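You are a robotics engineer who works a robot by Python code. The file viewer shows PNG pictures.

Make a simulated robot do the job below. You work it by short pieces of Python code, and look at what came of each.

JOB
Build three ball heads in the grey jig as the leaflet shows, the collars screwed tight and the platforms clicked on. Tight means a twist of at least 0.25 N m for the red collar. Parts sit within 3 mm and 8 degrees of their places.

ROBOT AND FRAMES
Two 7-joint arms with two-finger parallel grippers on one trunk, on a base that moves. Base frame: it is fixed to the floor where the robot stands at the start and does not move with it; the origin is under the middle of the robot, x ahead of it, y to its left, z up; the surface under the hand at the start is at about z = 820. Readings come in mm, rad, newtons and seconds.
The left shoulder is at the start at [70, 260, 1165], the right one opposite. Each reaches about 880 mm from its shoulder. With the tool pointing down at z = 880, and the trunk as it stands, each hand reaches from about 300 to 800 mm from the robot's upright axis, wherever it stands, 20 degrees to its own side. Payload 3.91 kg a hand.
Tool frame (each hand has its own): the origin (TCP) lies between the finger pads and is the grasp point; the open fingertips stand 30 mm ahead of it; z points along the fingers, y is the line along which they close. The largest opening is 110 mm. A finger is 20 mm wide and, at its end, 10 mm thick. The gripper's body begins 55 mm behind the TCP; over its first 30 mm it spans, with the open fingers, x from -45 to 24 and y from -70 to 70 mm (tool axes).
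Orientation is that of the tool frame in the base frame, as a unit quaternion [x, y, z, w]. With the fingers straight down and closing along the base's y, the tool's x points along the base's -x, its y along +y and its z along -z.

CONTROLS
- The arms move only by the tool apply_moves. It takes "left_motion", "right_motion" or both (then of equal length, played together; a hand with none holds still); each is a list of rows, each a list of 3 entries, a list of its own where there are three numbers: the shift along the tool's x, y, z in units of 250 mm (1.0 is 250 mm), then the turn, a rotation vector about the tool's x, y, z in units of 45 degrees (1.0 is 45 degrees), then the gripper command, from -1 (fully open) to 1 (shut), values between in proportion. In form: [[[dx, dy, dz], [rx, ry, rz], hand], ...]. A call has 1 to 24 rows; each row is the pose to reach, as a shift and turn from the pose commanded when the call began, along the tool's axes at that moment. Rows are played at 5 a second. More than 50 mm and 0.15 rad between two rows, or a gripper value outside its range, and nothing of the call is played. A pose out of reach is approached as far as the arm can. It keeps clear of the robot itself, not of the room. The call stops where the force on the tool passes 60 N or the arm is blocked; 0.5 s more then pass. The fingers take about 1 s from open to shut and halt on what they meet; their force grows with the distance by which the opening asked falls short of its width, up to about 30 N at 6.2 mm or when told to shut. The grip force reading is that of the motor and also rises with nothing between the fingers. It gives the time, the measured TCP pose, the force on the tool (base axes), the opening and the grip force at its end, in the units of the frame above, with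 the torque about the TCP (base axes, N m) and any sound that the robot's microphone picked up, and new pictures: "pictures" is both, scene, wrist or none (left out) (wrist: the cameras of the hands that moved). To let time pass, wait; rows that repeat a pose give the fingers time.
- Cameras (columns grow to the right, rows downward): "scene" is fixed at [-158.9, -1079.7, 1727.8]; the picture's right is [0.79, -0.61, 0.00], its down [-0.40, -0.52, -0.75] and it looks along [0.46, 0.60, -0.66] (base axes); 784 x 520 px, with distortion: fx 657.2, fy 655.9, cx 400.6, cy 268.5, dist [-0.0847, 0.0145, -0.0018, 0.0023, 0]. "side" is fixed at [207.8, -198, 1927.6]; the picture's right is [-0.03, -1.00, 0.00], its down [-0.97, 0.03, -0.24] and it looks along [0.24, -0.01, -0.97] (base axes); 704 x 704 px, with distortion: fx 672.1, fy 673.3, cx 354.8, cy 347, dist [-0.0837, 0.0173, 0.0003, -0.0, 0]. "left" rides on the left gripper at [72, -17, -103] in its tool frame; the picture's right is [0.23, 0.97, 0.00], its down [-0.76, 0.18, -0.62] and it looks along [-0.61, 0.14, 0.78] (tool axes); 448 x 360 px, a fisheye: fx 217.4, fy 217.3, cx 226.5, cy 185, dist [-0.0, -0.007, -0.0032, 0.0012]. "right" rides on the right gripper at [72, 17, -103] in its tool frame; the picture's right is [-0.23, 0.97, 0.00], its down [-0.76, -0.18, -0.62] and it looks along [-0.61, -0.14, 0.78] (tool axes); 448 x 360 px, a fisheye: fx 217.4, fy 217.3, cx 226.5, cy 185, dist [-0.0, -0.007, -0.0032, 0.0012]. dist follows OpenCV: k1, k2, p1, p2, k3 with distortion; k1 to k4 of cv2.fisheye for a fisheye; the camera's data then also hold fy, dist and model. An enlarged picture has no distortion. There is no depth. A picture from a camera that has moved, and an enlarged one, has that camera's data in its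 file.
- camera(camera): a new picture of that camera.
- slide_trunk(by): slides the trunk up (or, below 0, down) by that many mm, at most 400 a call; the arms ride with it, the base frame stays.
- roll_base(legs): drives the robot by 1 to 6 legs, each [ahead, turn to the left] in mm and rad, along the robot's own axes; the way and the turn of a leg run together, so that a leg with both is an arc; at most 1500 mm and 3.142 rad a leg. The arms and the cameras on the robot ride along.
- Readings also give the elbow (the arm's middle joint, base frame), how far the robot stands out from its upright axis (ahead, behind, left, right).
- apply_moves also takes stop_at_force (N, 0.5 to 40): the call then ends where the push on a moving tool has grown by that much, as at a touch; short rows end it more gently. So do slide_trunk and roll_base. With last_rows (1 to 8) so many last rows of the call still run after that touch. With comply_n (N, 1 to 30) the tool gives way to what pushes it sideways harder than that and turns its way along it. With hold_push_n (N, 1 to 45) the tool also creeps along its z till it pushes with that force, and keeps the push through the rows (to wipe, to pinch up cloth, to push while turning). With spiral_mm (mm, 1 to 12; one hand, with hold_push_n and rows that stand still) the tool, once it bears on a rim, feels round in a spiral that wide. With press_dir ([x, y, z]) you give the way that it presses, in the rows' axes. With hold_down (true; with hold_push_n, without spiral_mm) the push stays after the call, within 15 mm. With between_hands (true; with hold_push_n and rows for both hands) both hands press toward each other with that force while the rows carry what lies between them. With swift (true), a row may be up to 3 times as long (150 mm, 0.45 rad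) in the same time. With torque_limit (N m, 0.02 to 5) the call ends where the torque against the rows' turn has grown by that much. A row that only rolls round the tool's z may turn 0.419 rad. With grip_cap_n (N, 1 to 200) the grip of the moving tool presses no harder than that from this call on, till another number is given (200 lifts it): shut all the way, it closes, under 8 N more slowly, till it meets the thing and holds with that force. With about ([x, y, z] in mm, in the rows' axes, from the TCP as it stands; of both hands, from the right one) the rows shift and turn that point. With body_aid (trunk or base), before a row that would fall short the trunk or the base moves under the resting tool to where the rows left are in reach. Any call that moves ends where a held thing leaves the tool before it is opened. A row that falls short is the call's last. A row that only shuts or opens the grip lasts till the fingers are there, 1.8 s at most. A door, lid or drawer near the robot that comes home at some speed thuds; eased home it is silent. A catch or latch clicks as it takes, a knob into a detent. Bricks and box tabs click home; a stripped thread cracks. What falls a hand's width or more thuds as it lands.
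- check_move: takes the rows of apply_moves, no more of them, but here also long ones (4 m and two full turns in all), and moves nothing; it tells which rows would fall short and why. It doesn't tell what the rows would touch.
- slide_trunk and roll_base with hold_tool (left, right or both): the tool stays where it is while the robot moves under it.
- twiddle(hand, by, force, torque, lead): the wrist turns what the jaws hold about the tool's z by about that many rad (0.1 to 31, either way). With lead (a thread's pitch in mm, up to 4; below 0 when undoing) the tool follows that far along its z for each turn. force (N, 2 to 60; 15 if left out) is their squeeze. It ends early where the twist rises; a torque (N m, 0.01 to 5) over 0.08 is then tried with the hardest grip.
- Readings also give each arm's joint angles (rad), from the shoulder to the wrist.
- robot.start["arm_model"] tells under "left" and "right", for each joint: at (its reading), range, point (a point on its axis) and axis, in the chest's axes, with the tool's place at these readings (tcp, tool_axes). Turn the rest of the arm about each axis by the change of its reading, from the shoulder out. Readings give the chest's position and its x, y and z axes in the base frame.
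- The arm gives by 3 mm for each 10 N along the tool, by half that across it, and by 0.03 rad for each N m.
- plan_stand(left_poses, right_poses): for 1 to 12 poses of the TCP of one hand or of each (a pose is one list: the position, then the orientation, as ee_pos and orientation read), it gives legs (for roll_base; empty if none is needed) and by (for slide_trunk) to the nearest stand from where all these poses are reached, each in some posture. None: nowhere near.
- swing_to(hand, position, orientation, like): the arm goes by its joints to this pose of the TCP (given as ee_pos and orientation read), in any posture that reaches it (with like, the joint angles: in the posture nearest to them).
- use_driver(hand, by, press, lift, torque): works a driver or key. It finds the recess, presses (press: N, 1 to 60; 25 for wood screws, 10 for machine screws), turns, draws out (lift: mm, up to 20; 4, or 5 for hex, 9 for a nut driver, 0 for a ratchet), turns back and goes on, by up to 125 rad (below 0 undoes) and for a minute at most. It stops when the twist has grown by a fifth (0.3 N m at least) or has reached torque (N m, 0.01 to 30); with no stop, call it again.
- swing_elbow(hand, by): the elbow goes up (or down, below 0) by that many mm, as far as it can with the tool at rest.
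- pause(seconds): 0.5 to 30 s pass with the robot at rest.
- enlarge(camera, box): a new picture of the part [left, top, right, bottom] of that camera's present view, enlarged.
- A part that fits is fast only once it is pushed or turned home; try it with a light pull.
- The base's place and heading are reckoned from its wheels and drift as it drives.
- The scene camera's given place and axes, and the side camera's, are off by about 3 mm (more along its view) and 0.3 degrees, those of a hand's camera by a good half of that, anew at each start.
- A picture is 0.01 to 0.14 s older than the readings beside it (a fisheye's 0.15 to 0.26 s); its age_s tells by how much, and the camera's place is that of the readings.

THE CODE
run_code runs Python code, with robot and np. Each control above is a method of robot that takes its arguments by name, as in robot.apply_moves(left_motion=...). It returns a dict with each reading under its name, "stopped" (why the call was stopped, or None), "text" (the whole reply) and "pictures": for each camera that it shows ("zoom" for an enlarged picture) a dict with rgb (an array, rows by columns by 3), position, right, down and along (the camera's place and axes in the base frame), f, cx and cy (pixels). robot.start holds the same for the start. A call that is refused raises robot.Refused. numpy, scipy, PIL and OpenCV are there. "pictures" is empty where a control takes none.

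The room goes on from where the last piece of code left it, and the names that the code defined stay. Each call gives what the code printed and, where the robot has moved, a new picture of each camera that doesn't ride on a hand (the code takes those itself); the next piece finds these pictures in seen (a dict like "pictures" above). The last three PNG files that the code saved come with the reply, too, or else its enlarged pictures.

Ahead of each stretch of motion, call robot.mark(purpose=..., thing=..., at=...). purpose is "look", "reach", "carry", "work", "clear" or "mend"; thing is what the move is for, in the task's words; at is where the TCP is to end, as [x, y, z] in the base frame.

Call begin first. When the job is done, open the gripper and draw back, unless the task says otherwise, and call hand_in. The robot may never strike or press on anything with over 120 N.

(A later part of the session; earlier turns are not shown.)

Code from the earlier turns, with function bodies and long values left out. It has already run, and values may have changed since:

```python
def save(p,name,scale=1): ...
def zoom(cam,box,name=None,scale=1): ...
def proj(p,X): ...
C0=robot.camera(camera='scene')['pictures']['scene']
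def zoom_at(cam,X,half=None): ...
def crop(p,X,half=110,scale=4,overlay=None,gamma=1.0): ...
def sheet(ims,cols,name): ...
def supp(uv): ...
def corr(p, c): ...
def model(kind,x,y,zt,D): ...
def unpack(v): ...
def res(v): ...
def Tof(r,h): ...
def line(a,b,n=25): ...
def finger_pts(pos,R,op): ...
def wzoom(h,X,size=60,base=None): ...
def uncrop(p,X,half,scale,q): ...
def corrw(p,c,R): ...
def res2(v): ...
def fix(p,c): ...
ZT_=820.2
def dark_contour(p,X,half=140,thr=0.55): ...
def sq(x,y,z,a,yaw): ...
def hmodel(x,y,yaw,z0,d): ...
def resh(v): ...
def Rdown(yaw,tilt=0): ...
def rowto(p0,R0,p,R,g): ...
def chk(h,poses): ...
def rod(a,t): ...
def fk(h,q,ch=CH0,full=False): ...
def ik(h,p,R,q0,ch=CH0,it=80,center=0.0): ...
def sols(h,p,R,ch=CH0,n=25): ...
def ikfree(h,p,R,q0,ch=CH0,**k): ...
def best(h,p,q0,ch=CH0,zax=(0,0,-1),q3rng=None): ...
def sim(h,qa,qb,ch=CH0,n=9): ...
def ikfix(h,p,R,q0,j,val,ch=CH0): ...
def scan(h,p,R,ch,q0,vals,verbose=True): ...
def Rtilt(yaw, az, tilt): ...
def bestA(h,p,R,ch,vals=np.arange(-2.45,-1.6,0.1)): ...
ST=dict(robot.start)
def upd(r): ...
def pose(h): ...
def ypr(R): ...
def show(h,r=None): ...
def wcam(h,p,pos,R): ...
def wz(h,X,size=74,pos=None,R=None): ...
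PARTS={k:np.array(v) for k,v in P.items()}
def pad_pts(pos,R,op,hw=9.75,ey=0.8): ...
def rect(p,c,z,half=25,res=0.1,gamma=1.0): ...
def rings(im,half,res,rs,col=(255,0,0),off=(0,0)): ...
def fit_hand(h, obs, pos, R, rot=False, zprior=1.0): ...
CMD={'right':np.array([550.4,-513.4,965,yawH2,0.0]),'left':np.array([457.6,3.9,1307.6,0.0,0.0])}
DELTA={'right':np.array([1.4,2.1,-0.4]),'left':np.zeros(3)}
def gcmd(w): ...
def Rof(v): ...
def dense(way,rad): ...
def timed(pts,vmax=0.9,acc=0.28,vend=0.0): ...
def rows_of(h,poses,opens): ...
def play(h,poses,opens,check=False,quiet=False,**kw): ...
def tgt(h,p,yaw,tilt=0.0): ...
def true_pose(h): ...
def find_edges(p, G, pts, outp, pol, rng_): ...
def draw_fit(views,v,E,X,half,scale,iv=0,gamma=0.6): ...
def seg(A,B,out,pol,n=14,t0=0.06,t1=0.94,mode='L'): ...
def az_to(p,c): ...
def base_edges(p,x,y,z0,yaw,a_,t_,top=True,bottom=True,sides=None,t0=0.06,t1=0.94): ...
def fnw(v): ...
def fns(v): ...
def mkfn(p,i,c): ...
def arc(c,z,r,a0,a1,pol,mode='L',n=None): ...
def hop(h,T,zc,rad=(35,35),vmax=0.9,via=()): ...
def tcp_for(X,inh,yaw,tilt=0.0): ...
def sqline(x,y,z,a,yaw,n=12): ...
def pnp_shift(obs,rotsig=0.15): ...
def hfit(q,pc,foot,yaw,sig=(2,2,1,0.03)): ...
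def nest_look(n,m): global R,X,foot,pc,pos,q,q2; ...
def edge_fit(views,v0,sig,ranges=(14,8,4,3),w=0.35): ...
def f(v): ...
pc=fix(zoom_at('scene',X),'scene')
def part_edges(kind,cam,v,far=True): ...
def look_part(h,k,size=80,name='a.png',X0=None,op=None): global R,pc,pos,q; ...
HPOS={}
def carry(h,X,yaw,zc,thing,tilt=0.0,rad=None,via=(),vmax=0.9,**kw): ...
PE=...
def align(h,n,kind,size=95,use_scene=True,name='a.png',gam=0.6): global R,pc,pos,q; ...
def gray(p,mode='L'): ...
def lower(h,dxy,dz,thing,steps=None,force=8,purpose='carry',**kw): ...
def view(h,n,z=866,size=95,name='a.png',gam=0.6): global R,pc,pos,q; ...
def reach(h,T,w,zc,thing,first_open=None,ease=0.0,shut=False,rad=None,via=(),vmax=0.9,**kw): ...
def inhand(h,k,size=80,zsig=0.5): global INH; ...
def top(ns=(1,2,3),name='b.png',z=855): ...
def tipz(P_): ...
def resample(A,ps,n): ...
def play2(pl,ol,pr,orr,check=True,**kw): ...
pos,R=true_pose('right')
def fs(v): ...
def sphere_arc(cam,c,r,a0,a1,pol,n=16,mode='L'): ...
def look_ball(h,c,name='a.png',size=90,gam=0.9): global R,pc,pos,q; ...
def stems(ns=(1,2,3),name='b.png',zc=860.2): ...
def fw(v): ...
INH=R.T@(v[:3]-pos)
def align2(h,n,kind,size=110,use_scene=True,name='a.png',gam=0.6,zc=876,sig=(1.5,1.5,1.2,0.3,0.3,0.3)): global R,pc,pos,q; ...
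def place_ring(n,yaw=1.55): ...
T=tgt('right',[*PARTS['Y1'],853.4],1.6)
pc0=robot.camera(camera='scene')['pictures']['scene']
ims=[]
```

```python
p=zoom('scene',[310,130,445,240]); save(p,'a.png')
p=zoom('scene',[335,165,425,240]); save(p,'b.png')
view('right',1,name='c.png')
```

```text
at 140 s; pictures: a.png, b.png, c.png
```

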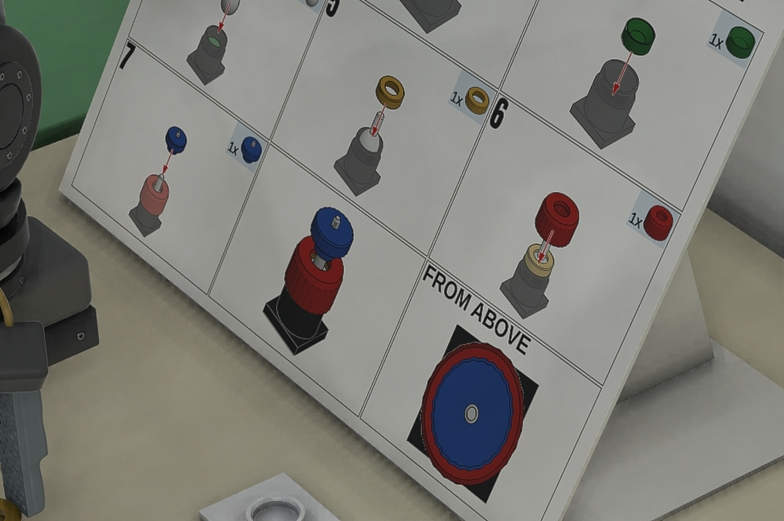

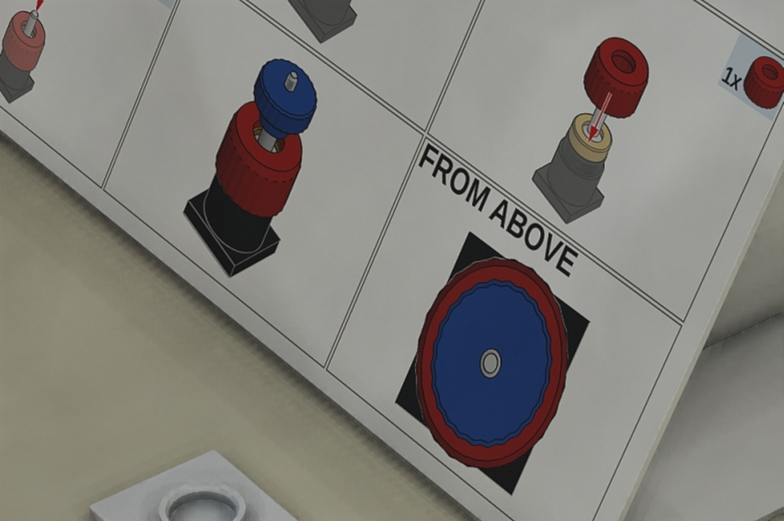

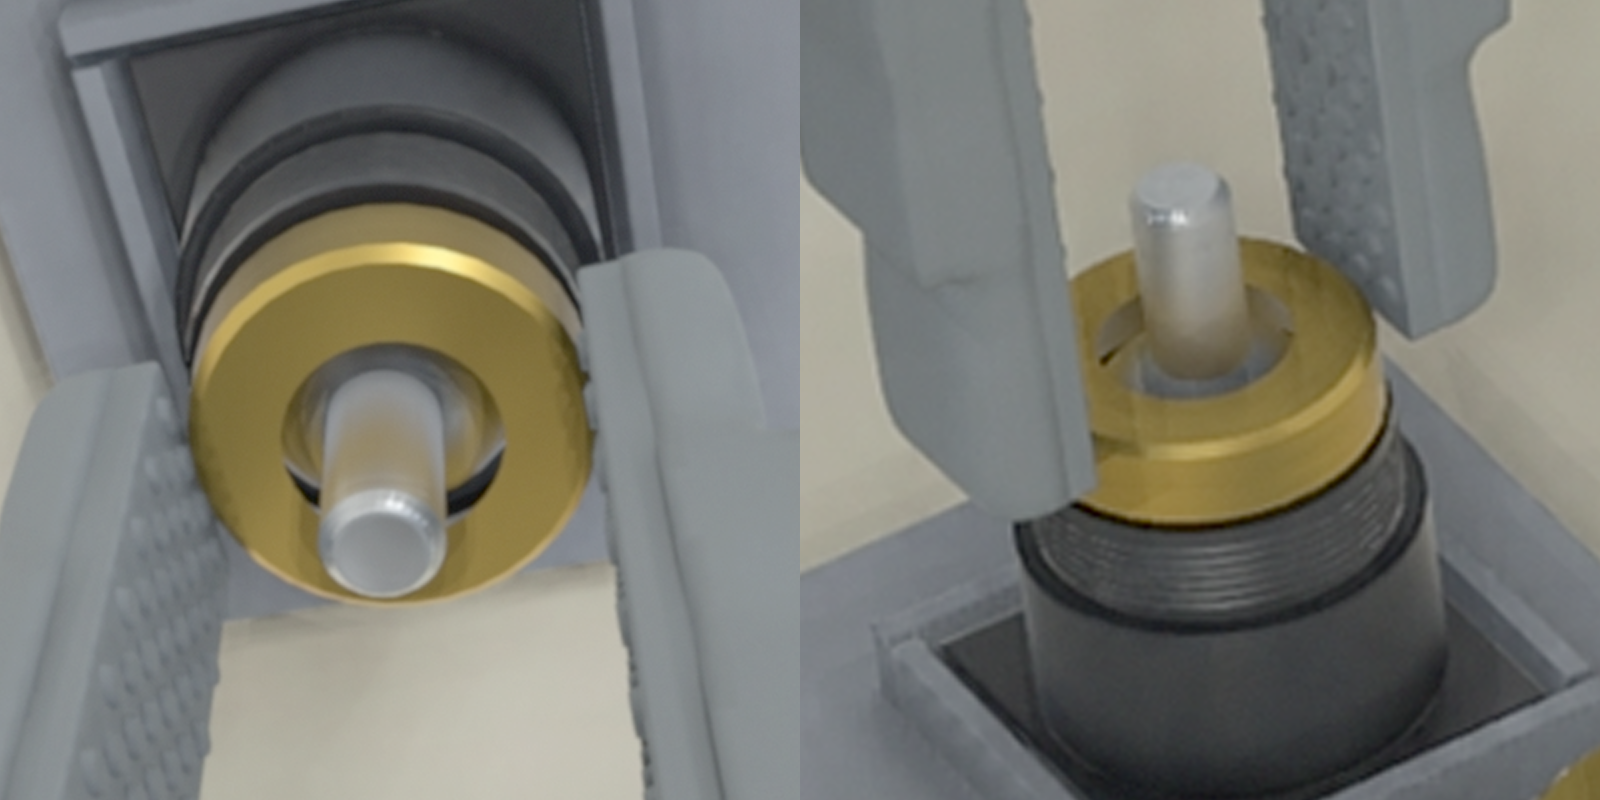

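```python
r=lower('right',(0.2,-0.9),0.4,'gold ring',steps=[0.4],force=8)
v,P_=align2('right',1,'Y',name='a.png')
print([ (j['range']) for j in robot.start['arm_model']['right']['joints']] if 'joints' in robot.start['arm_model']['right'] else robot.start['arm_model']['right'].keys())
ch=None
```

```text
right t 140.1 p [322.2 -74.7 900.3] yaw/lean (1.5991, array([-0.    ,  0.0028])) F [-0.2, -1.0, -0.7] T [-0.02, 0.01, -0.01] op 31.2 gf 14.5 q [ 1.49  0.05 -2.08  2.16 -1.18 -0.35  2.04] chest z 1302.4 stopped None
  >> right joints allow a turn about the tool's z of: [0.873, -5.061]
   rows 1 read-cmd [1.  1.1 2.9]
hand off [-0.67  1.37  0.04] in-hand [0.06 0.08 0.08] (133, 0.55, 0.87) part [322.02 -74.06 864.09] to housing axis [-0.26 -0.59]
dict_keys(['at', 'range', 'point', 'axis', 'slides', 'tcp', 'tool_axes'])
at 140 s; pictures: scene, side, a.png
```

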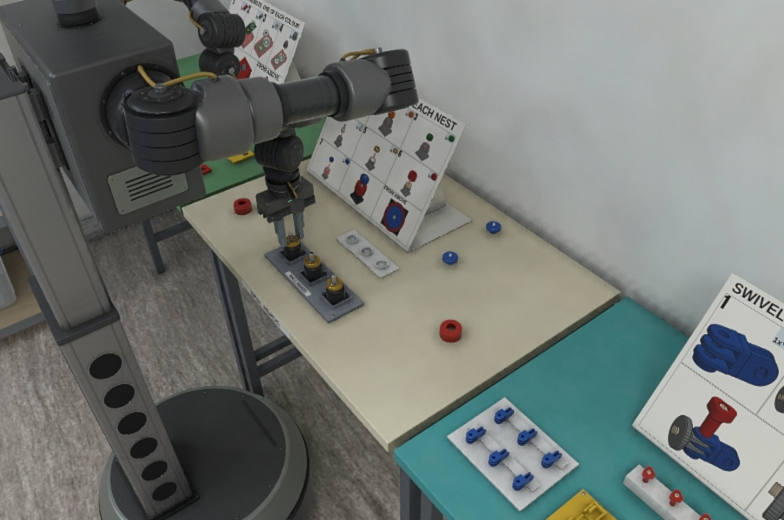

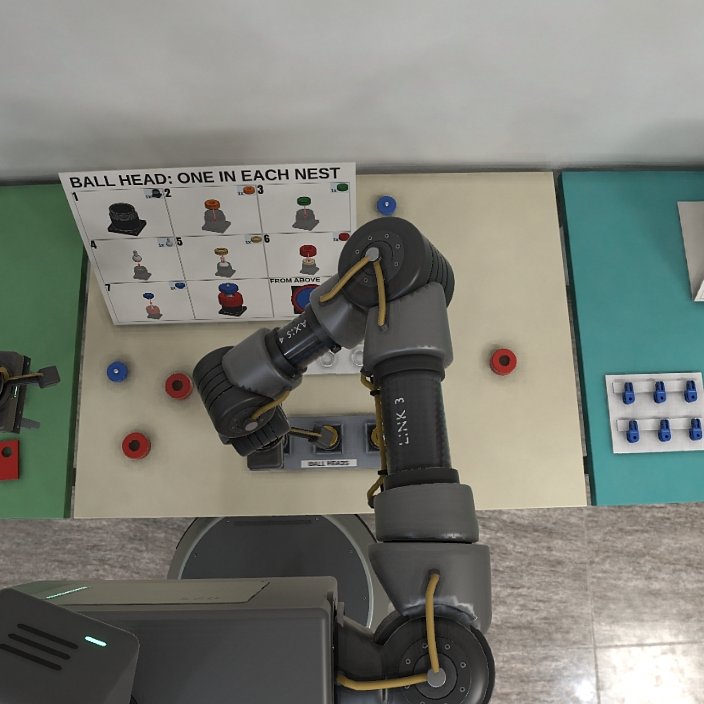

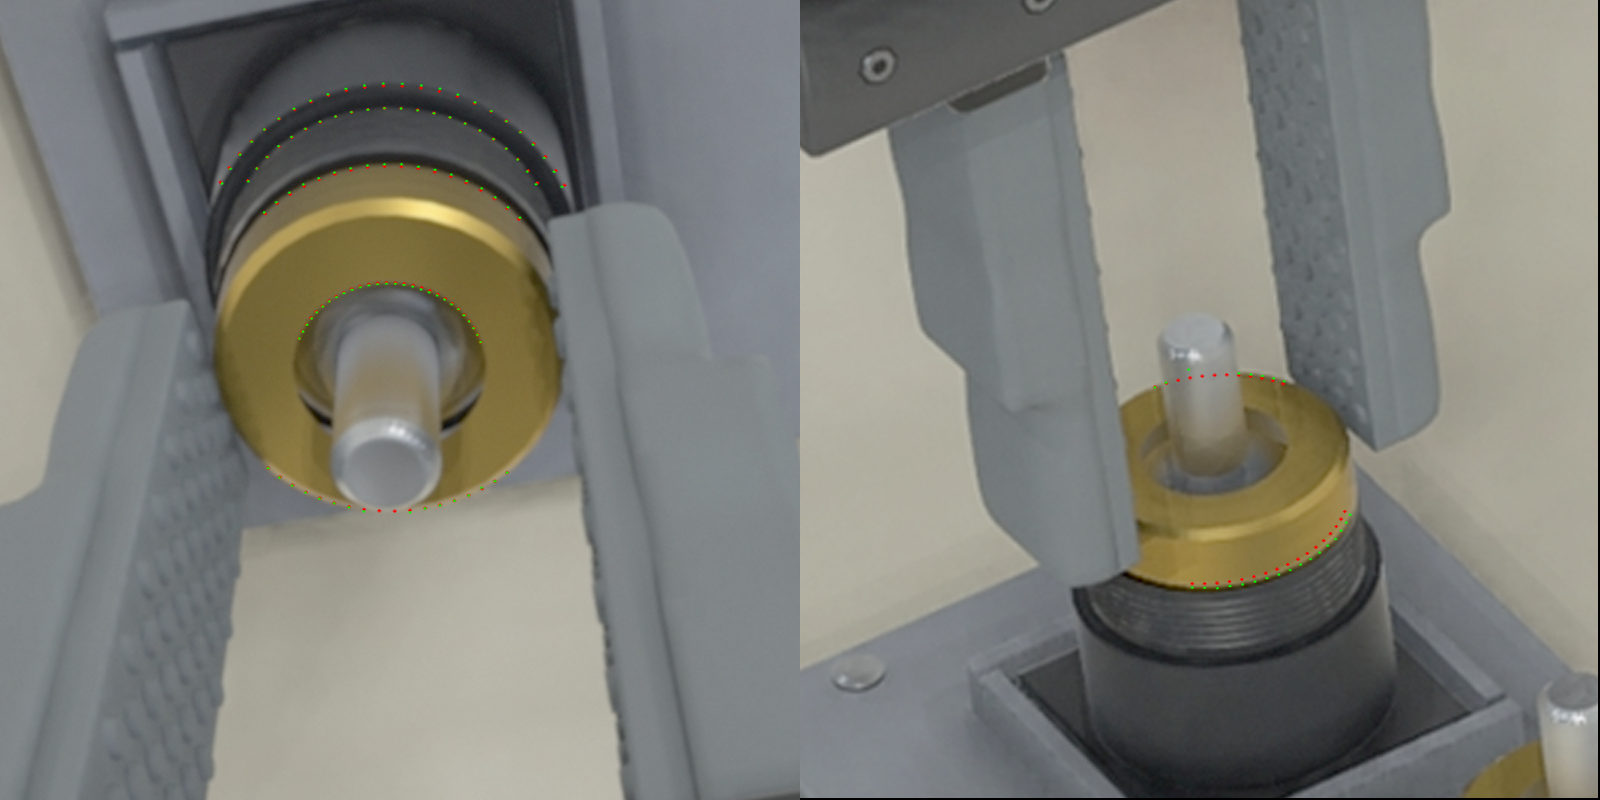

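```python
print(robot.start['arm_model']['right']['range'], robot.start['arm_model']['left']['range'])
ch=np.array(ST['chest position'])
for nm,p in (('R1',[415.2,88.5,853]),('R1up',[415.2,88.5,925]),('N2',[321.7,-159.4,930]),('N2lo',[321.7,-159.4,890]),('N3',[321.3,-244.4,930]),('N3lo',[321.3,-244.4,890]),('R3',[442.3,-455.3,853])):
    for yaw in (1.6,2.0,2.4,2.8):
        q,m=bestA('right',np.array(p,float),Rdown(yaw),ch)
        print(nm,yaw,q.round(2),round(m,2))
```

```text
[[-1.15192, 2.96706], [-0.40143, 2.56563], [-2.56563, 2.56563], [0.03491, 2.51327], [-1.46608, 1.46608], [-2.00713, 2.00713], [-3.00197, 3.00197]] [[-1.15192, 2.96706], [-0.40143, 2.56563], [-2.56563, 2.56563], [0.03491, 2.51327], [-1.46608, 1.46608], [-2.00713, 2.00713], [-3.00197, 3.00197]]
R1 1.6 [ 1.27 -0.26 -1.85  1.27 -1.29 -0.22  1.51] 0.14
R1 2.0 [ 1.27 -0.26 -1.85  1.27 -1.29 -0.22  1.11] 0.14
R1 2.4 [ 1.27 -0.26 -1.85  1.27 -1.29 -0.22  0.71] 0.14
R1 2.8 [ 1.27 -0.26 -1.85  1.27 -1.29 -0.22  0.31] 0.14
R1up 1.6 [ 1.46 -0.25 -1.85  1.45 -1.31 -0.08  1.68] 0.15
R1up 2.0 [ 1.46 -0.25 -1.85  1.45 -1.31 -0.08  1.28] 0.15
R1up 2.4 [ 1.46 -0.25 -1.85  1.45 -1.31 -0.08  0.88] 0.15
R1up 2.8 [ 1.46 -0.25 -1.85  1.45 -1.31 -0.08  0.48] 0.15
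N2 1.6 [ 1.72  0.17 -2.35  2.36 -0.89 -0.38  1.96] 0.15
N2 2.0 [ 1.72  0.17 -2.35  2.36 -0.89 -0.38  1.56] 0.15
N2 2.4 [ 1.72  0.17 -2.35  2.36 -0.89 -0.38  1.16] 0.15
N2 2.8 [ 1.72  0.17 -2.35  2.36 -0.89 -0.38  0.76] 0.15
N2lo 1.6 [ 1.48  0.29 -2.15  2.27 -1.14 -0.45  1.88] 0.24
N2lo 2.0 [ 1.48  0.29 -2.15  2.27 -1.14 -0.45  1.48] 0.24
N2lo 2.4 [ 1.48  0.29 -2.15  2.27 -1.14 -0.45  1.08] 0.24
N2lo 2.8 [ 1.48  0.29 -2.15  2.27 -1.14 -0.45  0.68] 0.24
N3 1.6 [ 1.75  0.45 -2.45  2.42 -0.86 -0.44  1.69] 0.1
N3 2.0 [ 1.75  0.45 -2.45  2.42 -0.86 -0.44  1.29] 0.1
N3 2.4 [ 1.75  0.45 -2.45  2.42 -0.86 -0.44  0.89] 0.1
N3 2.8 [ 1.75  0.45 -2.45  2.42 -0.86 -0.44  0.49] 0.1
N3lo 1.6 [ 1.57  0.51 -2.35  2.33 -0.95 -0.5   1.62] 0.19
N3lo 2.0 [ 1.57  0.51 -2.35  2.33 -0.95 -0.5   1.22] 0.19
N3lo 2.4 [ 1.57  0.51 -2.35  2.33 -0.95 -0.5   0.82] 0.19
N3lo 2.8 [ 1.57  0.51 -2.35  2.33 -0.95 -0.5   0.42] 0.19
R3 1.6 [ 1.42  1.02 -2.05  1.67 -0.97 -0.14  0.6 ] 0.5
R3 2.0 [ 1.42  1.02 -2.05  1.67 -0.97 -0.14  0.2 ] 0.5
R3 2.4 [ 1.42  1.02 -2.05  1.67 -0.97 -0.14 -0.2 ] 0.5
R3 2.8 [ 1.42  1.02 -2.05  1.67 -0.97 -0.14 -0.6 ] 0.5
at 140 s; pictures: none, as the robot has not moved
```

```python
T=tgt('right',[*PARTS['R1'],853.5],2.3)
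A0=CMD['right'].copy()
ps=list(hop('right',T,938,rad=((14,50),(60,45))))
for p in ps: print(p.round(1))
```

```text
[321.2 -75.8 904.7   1.6   0. ]
[321.2 -75.8 922.2   1.6   0. ]
[324.8 -69.4 932.7   1.6   0. ]
[334.5 -52.3 937.    1.7   0. ]
[349.3 -26.2 938.    1.8   0. ]
[366.4   4.  938.    1.9   0. ]
[383.4  34.  938.    2.1   0. ]
[397.9  59.6 934.7   2.2   0. ]
[408.4  78.  923.    2.3   0. ]
[413.4  86.9 901.4   2.3   0. ]
[413.7  87.4 875.2   2.3   0. ]
[413.7  87.4 858.8   2.3   0. ]
[413.7  87.4 852.7   2.3   0. ]
at 140 s; pictures: none, as the robot has not moved
```

```python
T=tgt('right',[*PARTS['R1'],853.5],2.3)
r=reach('right',T,58,938,'red collar',first_open=42,shut=True,rad=((14,50),(60,45)),grip_cap_n=200)
look_part('right','R1',size=110,name='a.png')
stems(name='b.png')
```

```text
right t 144.5 p [413.4  87.4 854.4] yaw/lean (2.2993, array([-0.001 ,  0.0026])) F [-1.3, 0.2, 0.0] T [-0.03, 0.01, -0.01] op 42.0 gf 29.3 q [ 1.4  -0.3  -2.05  1.35 -1.12 -0.06  0.94] chest z 1299.5 stopped None
  >> right joints allow a turn about the tool's z of: [2.269, -4.014]
   rows 15 read-cmd [-0.3  0.   1.7]
at 145 s; pictures: scene, side, a.png, b.png
```

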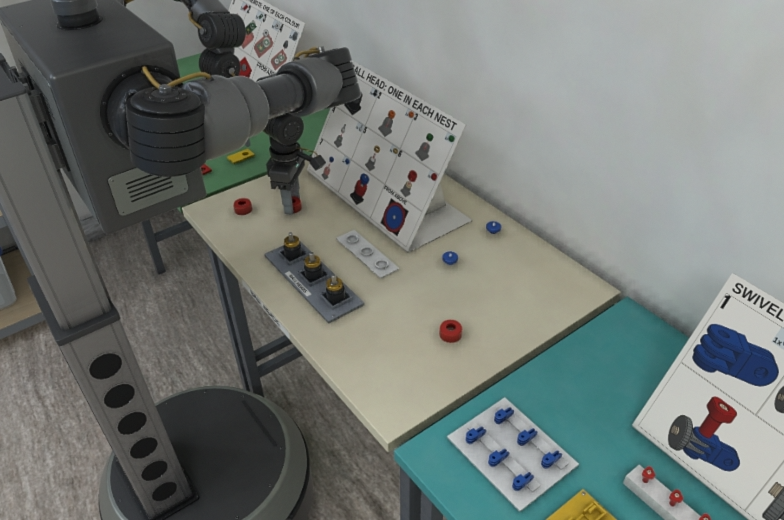

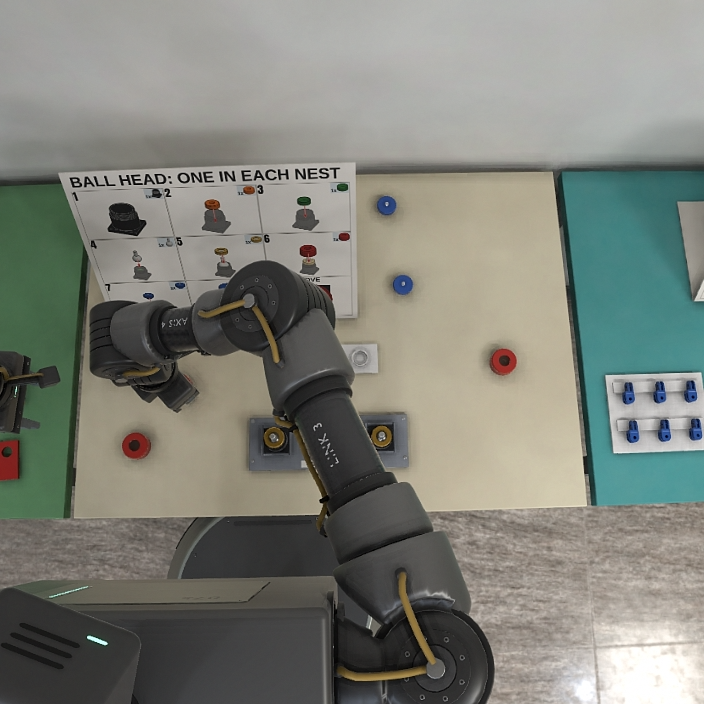

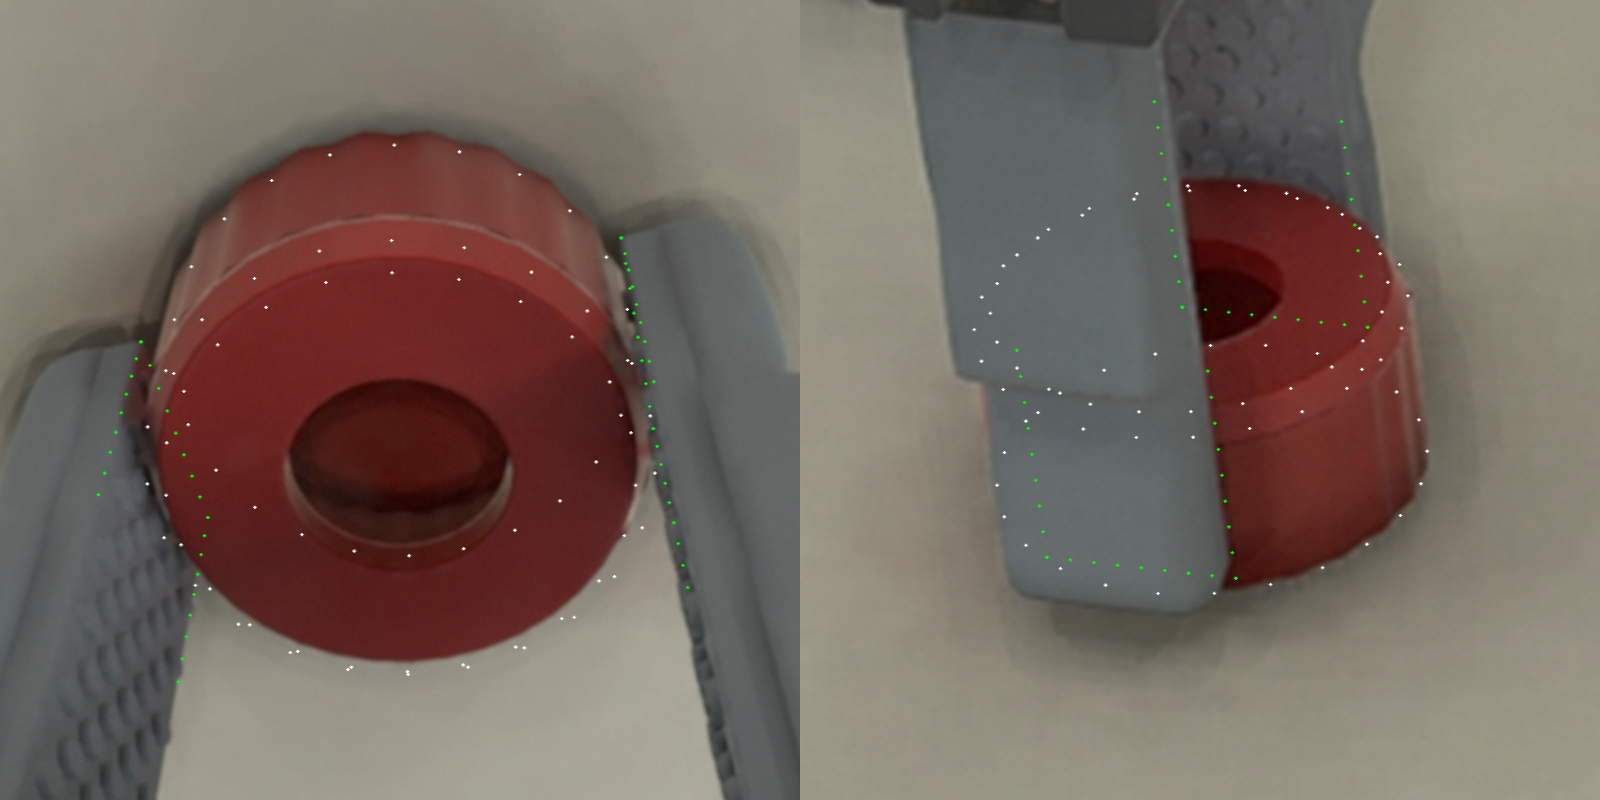

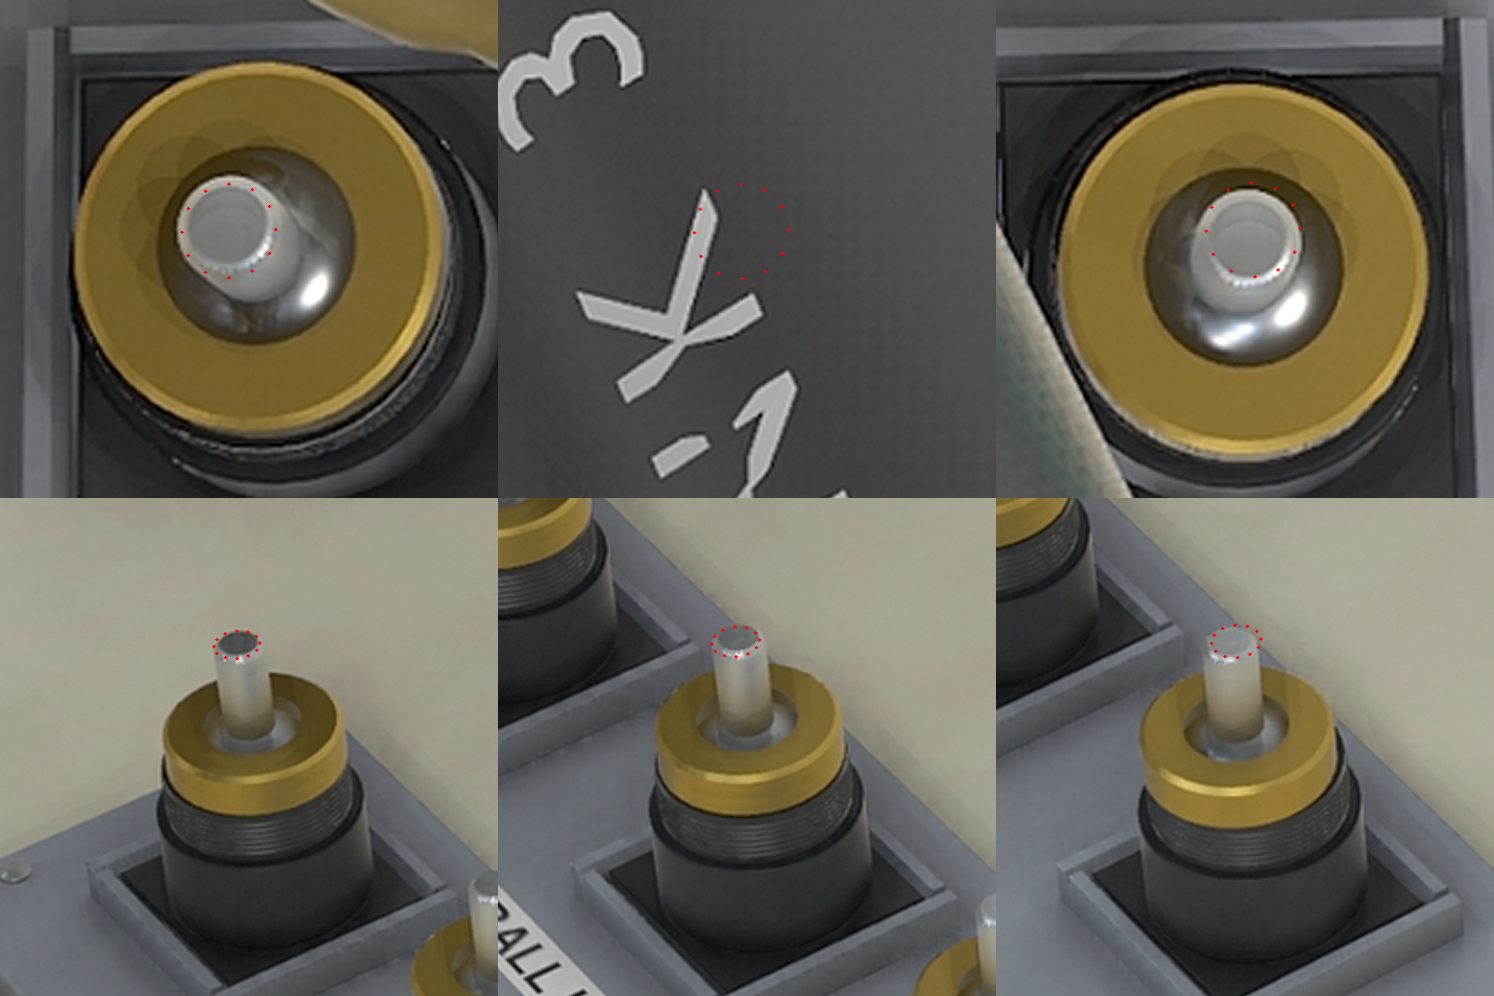

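```python
qR1=q; posR1,RR1=pos.copy(),R.copy()
X3=np.r_[PARTS['R3'],ZT_]; X2=np.r_[PARTS['R2'],ZT_]
ps3=fix(zoom_at('side',X3+[0,0,10]),'side'); pc3=fix(zoom_at('scene',X3+[0,0,10]),'scene')
ps2=fix(zoom_at('side',X2+[0,0,10]),'side'); pc2=fix(zoom_at('scene',X2+[0,0,10]),'scene')
# params: x3,y3,z3, x2,y2,z2, x1,y1,z1, h, rt, rb, rh
def mk(p,i,kind):
    def f(v):
        c=v[3*i:3*i+3]; h,rt,rb,rh=v[9:13]; az=az_to(p,c)
        if kind=='scene': return [arc(c,c[2],rb,az-70,az+70,-1,'R'),arc(c,c[2]+h,rt,az+180-45,az+180+45,-1,'R'),arc(c,c[2]+h,rh,az-60,az+60,1,'L',12)]
        if kind=='side': return [arc(c,c[2],rb,az-60,az+60,-1,'R'),arc(c,c[2]+h,rh,az-70,az+70,1,'R',14)]
        if kind=='w': return [arc(c,c[2],rb,az-50,az+50,-1,'R'),arc(c,c[2]+h,rt,az+180-45,az+180+45,-1,'R'),arc(c,c[2]+h,rh,az-70,az+70,1,'L',14)]
    return (p,f)
vw=[mk(ps3,0,'side'),mk(pc3,0,'scene'),mk(ps2,1,'side'),mk(pc2,1,'scene'),mk(qR1,2,'w')]
v0=np.r_[X3,X2,PARTS['R1'],ZT_,20.7,19.2,21.3,9.0]
v,E,st=edge_fit(vw,v0,[2,2,.4,2,2,.4,2,2,.8,1,1,.5,.5],ranges=(14,8,4,3))
print(v.round(2),st,'INH',(RR1.T@(v[6:9]-posR1)).round(2))
sheet([draw_fit(vw,v,E,v[0:3]+[0,0,10],100,3,0,.8),draw_fit(vw,v,E,v[0:3]+[0,0,10],100,3,1,.8),draw_fit(vw,v,E,v[3:6]+[0,0,10],100,3,2,.8),draw_fit(vw,v,E,v[3:6]+[0,0,10],100,3,3,.8),draw_fit(vw,v,E,v[6:9]+[0,0,10],150,2,4,.8)],3,'a.png')
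```

```text
[ 442.41 -455.26  820.2   317.93  156.34  820.36  415.76   87.63  819.77   21.09   19.51   21.37    9.43] (244, 0.21, 0.99) INH [ 1.02  0.12 33.73]
at 145 s; pictures: a.png
```

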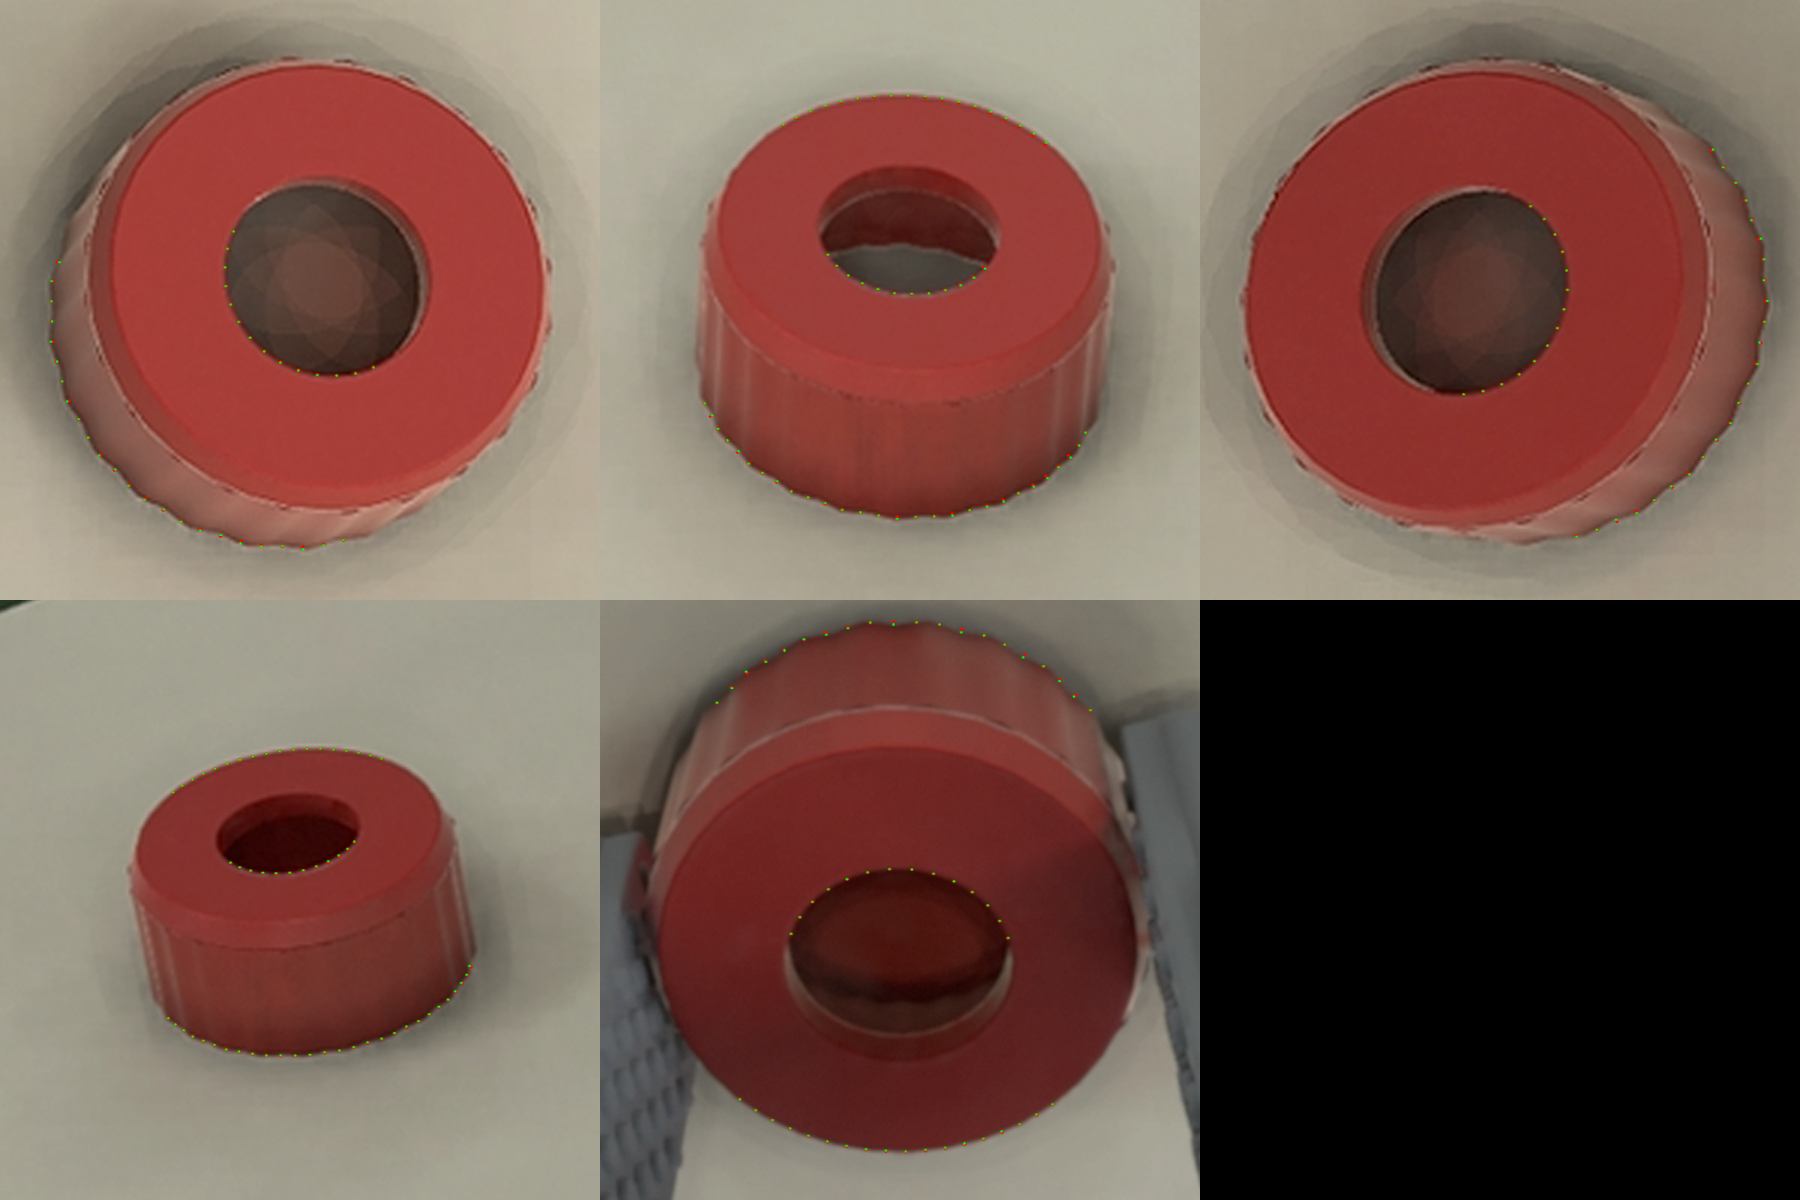

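```python
def vline(c,z0,z1,r,a,pol,mode,n=10):
    u=np.array([np.cos(np.radians(a)),np.sin(np.radians(a)),0]); P=np.array([[c[0],c[1],z] for z in np.linspace(z0,z1,n)])
    return (P+r*u,P+(r+0.3)*u,pol,mode)
PE['R']={'w':lambda c,az:[arc(c,c[2],21.37,az-50,az+50,-1,'R'),arc(c,c[2]+21.09,19.51,az+180-45,az+180+45,-1,'R'),arc(c,c[2]+21.09,9.43,az-70,az+70,0,'L',14)],
         's':lambda c,az:[arc(c,c[2],21.37,az+22,az+75,-1,'R'),vline(c,c[2]+1,c[2]+14,21.5,az+89,-1,'R')]}
INH=RR1.T@(v[6:9]-posR1); PARTS['R3']=v[0:2].copy(); PARTS['R2']=v[3:5].copy()
X=np.r_[HPOS[2],876.0]; T=tgt('right',tcp_for(X,INH,2.3),2.3)
ps=hop('right',T,938,rad=((55,70),(35,16)))
for p in ps: 
    b=p[:3]+DELTA['right']+Rdown(p[3])@INH
    print(b.round(1),'d N1',np.linalg.norm(b[:2]-HPOS[1]).round(1),'d N2',np.linalg.norm(b[:2]-HPOS[2]).round(1))
```

```text
[415.8  87.6 827.1] d N1 187.5 d N2 264.3
[415.8  87.6 847.1] d N1 187.5 d N2 264.3
[414.   83.1 875.2] d N1 182.8 d N2 259.5
[408.1  67.4 894.2] d N1 166.2 d N2 242.7
[396.9  38.1 904.1] d N1 135.5 d N2 211.4
[381.9  -1.4 905.1] d N1 94.7 d N2 169.0
[366.6 -41.5 905.1] d N1 55.8 d N2 126.2
[351.4 -81.6 905.1] d N1 30.4 d N2 83.3
[ 337.8 -117.1  905.1] d N1 45.4 d N2 45.3
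[ 328.  -143.1  903.7] d N1 68.7 d N2 17.5
[ 322.4 -157.5  895.8] d N1 82.9 d N2 2.0
[ 321.7 -159.4  882. ] d N1 84.8 d N2 0.0
[ 321.7 -159.4  876. ] d N1 84.8 d N2 0.0
at 145 s; pictures: none, as the robot has not moved
```

```python
r=carry('right',np.r_[HPOS[2],876.0],2.3,938,'red collar',rad=((55,70),(35,16)))
v,P_=align2('right',2,'R',size=125,name='a.png',zc=878)
```

```text
right t 147.5 p [ 319.6 -159.2  911. ] yaw/lean (2.2993, array([-0.0026, -0.001 ])) F [-0.5, 0.2, -0.5] T [0.01, 0.01, 0.01] op 42.0 gf 30.1 q [ 1.54  0.28 -2.11  2.35 -1.18 -0.4   1.26] chest z 1293.5 stopped None
  >> right joints allow a turn about the tool's z of: [1.745, -4.189]
   rows 13 read-cmd [-0.   0.5  2.1]
hand off [-1.09  1.5   0.35] in-hand [ 0.05 -0.02  0.05] (118, 0.46, 0.87) part [ 320.69 -157.93  876.4 ] to housing axis [ 1.04 -1.48]
at 147 s; pictures: scene, side, a.png
```

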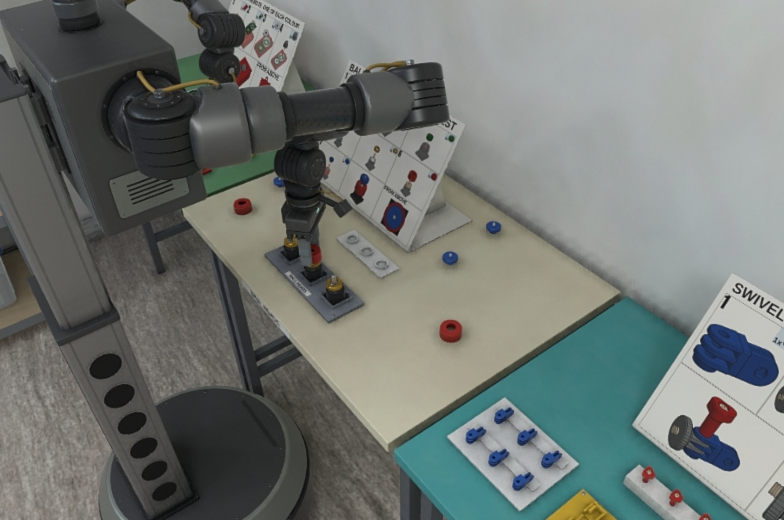

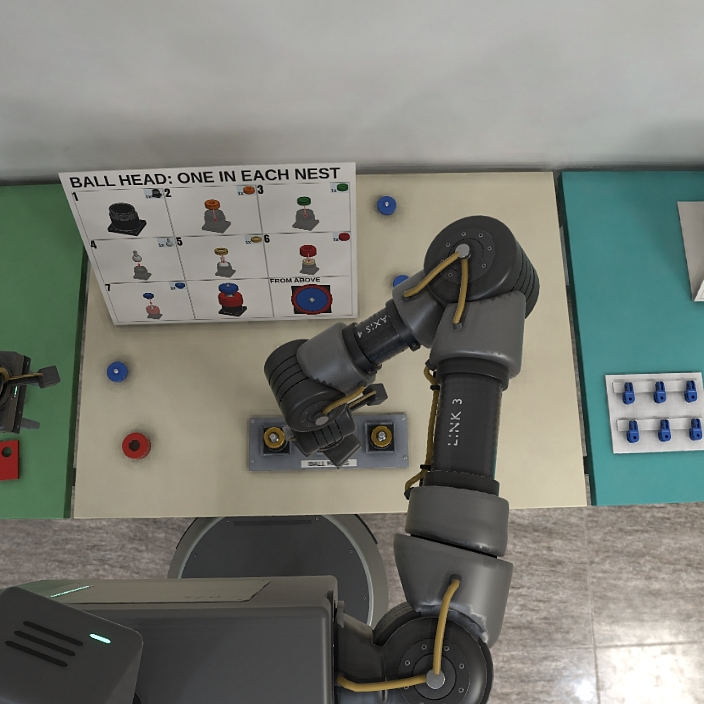

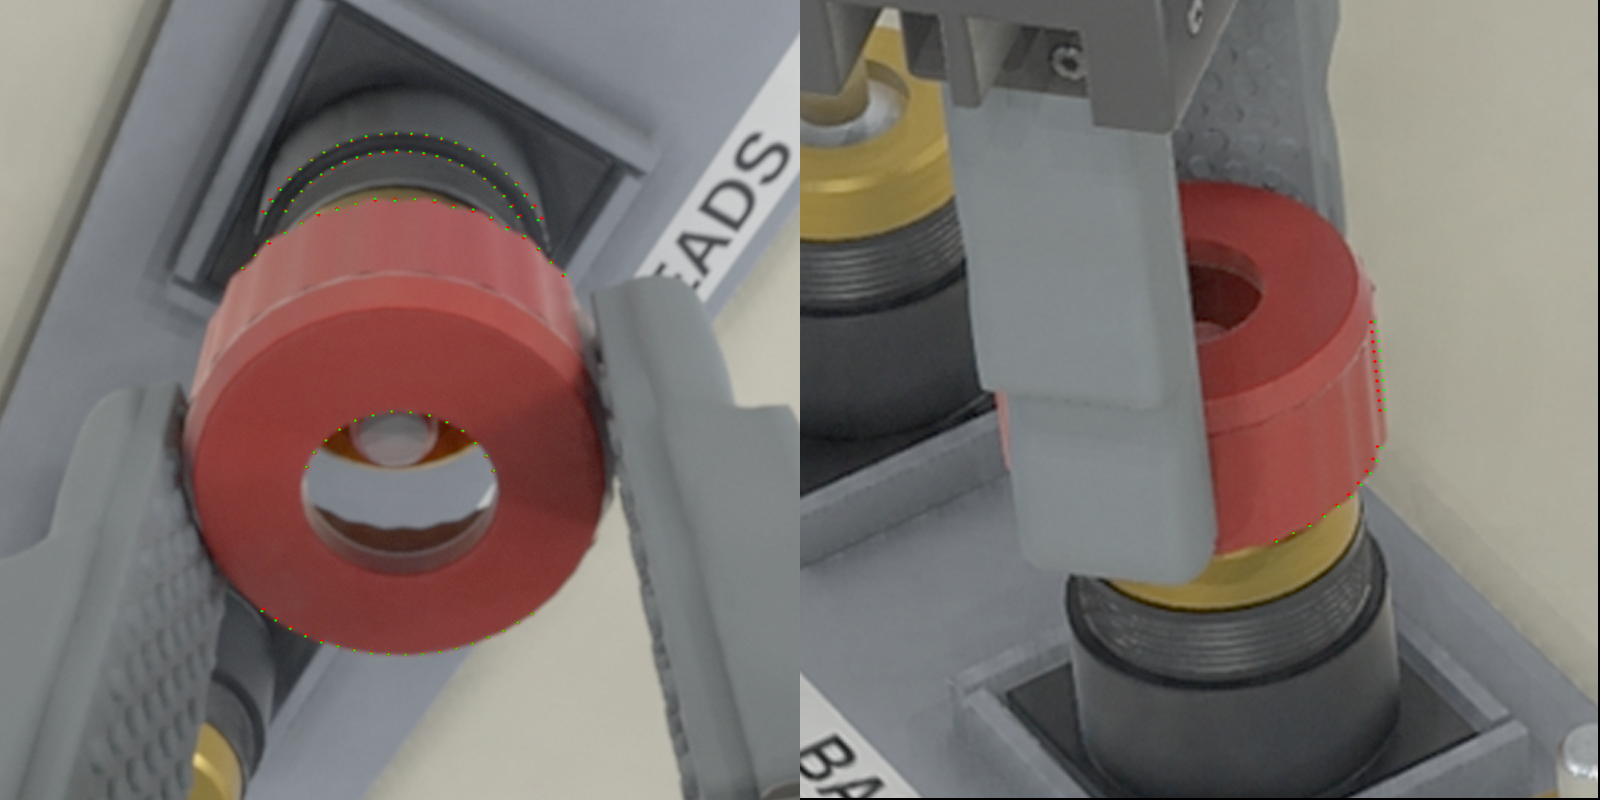

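```python
A_hover=CMD['right'].copy()
r=lower('right',(0.9,-1.4),20,'red collar',steps=[0.7,2.5,5,7.5,10,12,13.5,15,16.5,18,19.5,21],force=4)
print(r['text'])
```

```text
right t 150.3 p [ 319.8 -160.5  893.1] yaw/lean (2.2984, array([ 0., -0.])) F [0.5, 0.9, 0.7] T [0.08, -0.06, -0.03] op 42.0 gf 30.1 q [ 1.49  0.3  -2.12  2.31 -1.17 -0.44  1.22] chest z 1293.4 stopped stopped in row 12 (right hand): the force on the tool changed by as much as was asked; the commanded pose now lies on the row's line, as far along as the tool got
  >> right joints allow a turn about the tool's z of: [1.745, -4.189] | stopped in row 12 (right hand): the force on the tool changed by as much as was asked; the commanded pose now lies on the row's line, as far along as the tool got
   rows 12 read-cmd [  0.2  -0.8 -15.8]
time_s: 150.3
left_ee_pos: [377.4, 295.1, 930.8]
left_orientation: [-0.68, 0.733, 0.0, -0.002]
left_wrist_force: [0.9, 0.4, -0.7]
left_torque: [0.01, 0.02, 0.01]
left_opening: 56.1
left_grasp_force: 0.2
left_joint angles: [1.676, 0.757, -2.178, 2.253, -1.093, -0.264, -1.81]
left_elbow: [361.5, 502.7, 1306.1]
right_ee_pos: [319.8, -160.5, 893.1]
right_orientation: [0.912, -0.409, 0.0, 0.0]
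right_wrist_force: [0.5, 0.9, 0.7]
right_torque: [0.08, -0.06, -0.03]
right_opening: 42.0
right_grasp_force: 30.1
right_joint angles: [1.491, 0.295, -2.124, 2.306, -1.169, -0.438, 1.215]
right_elbow: [435.8, -343.1, 1249.0]
right joints allow a turn about the tool's z of: [1.745, -4.189]
trunk travel left (down, up): [-804.0, 136.0]
robot x, y, heading: [-2.7, -0.1, 0.001]
stands out: [514.0, 284.0, 581.0, 424.0]
chest position: [0.4, 0.5, 1293.4]
chest axes: [[1.0, 0.0001, -0.0003], [-0.0001, 1.0, -0.0003], [0.0003, 0.0003, 1.0]]
stopped in row 12 (right hand): the force on the tool changed by as much as was asked; the commanded pose now lies on the row's line, as far along as the tool got
at 150 s; pictures: scene, side
```

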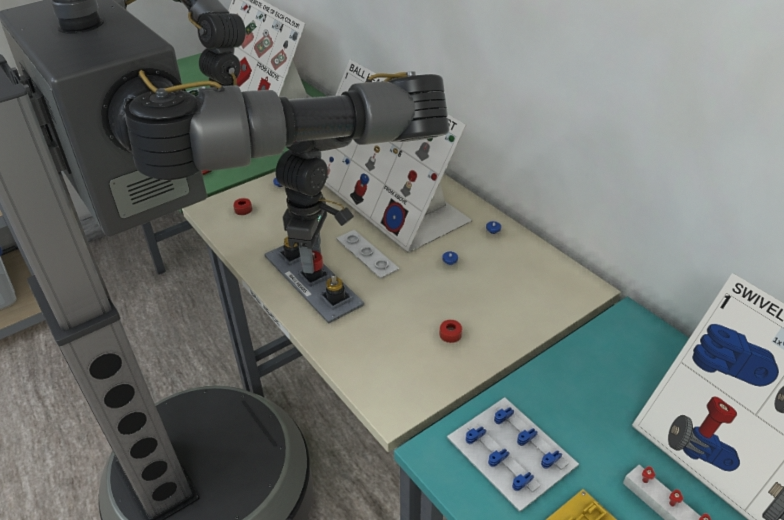

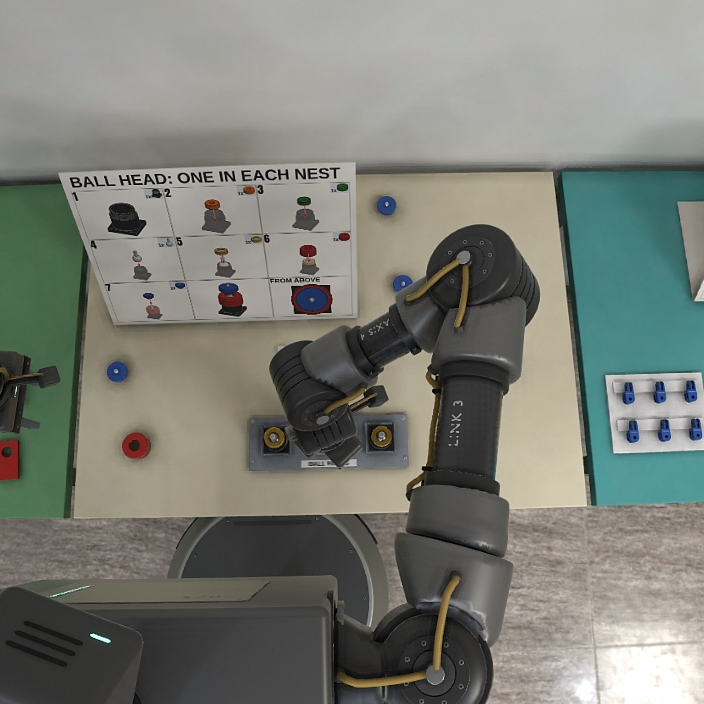

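```python
CMD['right']=A_hover+[0.9,-1.4,-17.9,0,0]
def align3(h,n,size=125,name='a.png',gam=0.6,zc=872,sig=(1.5,1.5,1.5,0.3,0.3,0.5),kind='R'):
    # housing foot (cylinder base on its square plate) instead of the hidden shoulder
    global pos,R,q,pc
    pos,R=true_pose(h); part=pos+R@INH; H=HPOS[n]; X=np.r_[H,zc]
    q=wcam(h,wz(h,X,size,pos,R),pos,R); pc=fix(zoom_at('scene',X),'scene')
    def fw(v): return PE[kind]['w'](part+v[3:6],az_to(q,part))
    def fs(v): return PE[kind]['s'](part+v[3:6]+v[:3],az_to(pc,part))
    vw=[(q,fw),(pc,fs)]
    v,E,st=edge_fit(vw,np.zeros(6),sig,ranges=(10,6,4,3))
    P_=part+v[:3]+v[3:]; print('hand off',v[:3].round(2),'in-hand',v[3:].round(2),st,'part',P_.round(2),'to housing axis',(H-P_[:2]).round(2))
    sheet([draw_fit(vw,v,E,X,200,2,0,gam),draw_fit(vw,v,E,X,133,3,1,gam)],2,name)
    return v,P_
v,P_=align3('right',2)
```

```text
hand off [-0.77  1.01  0.61] in-hand [0.01 0.01 0.13] (72, 0.34, 0.97) part [ 321.88 -159.79  858.84] to housing axis [-0.14  0.38]
at 150 s; pictures: a.png
```

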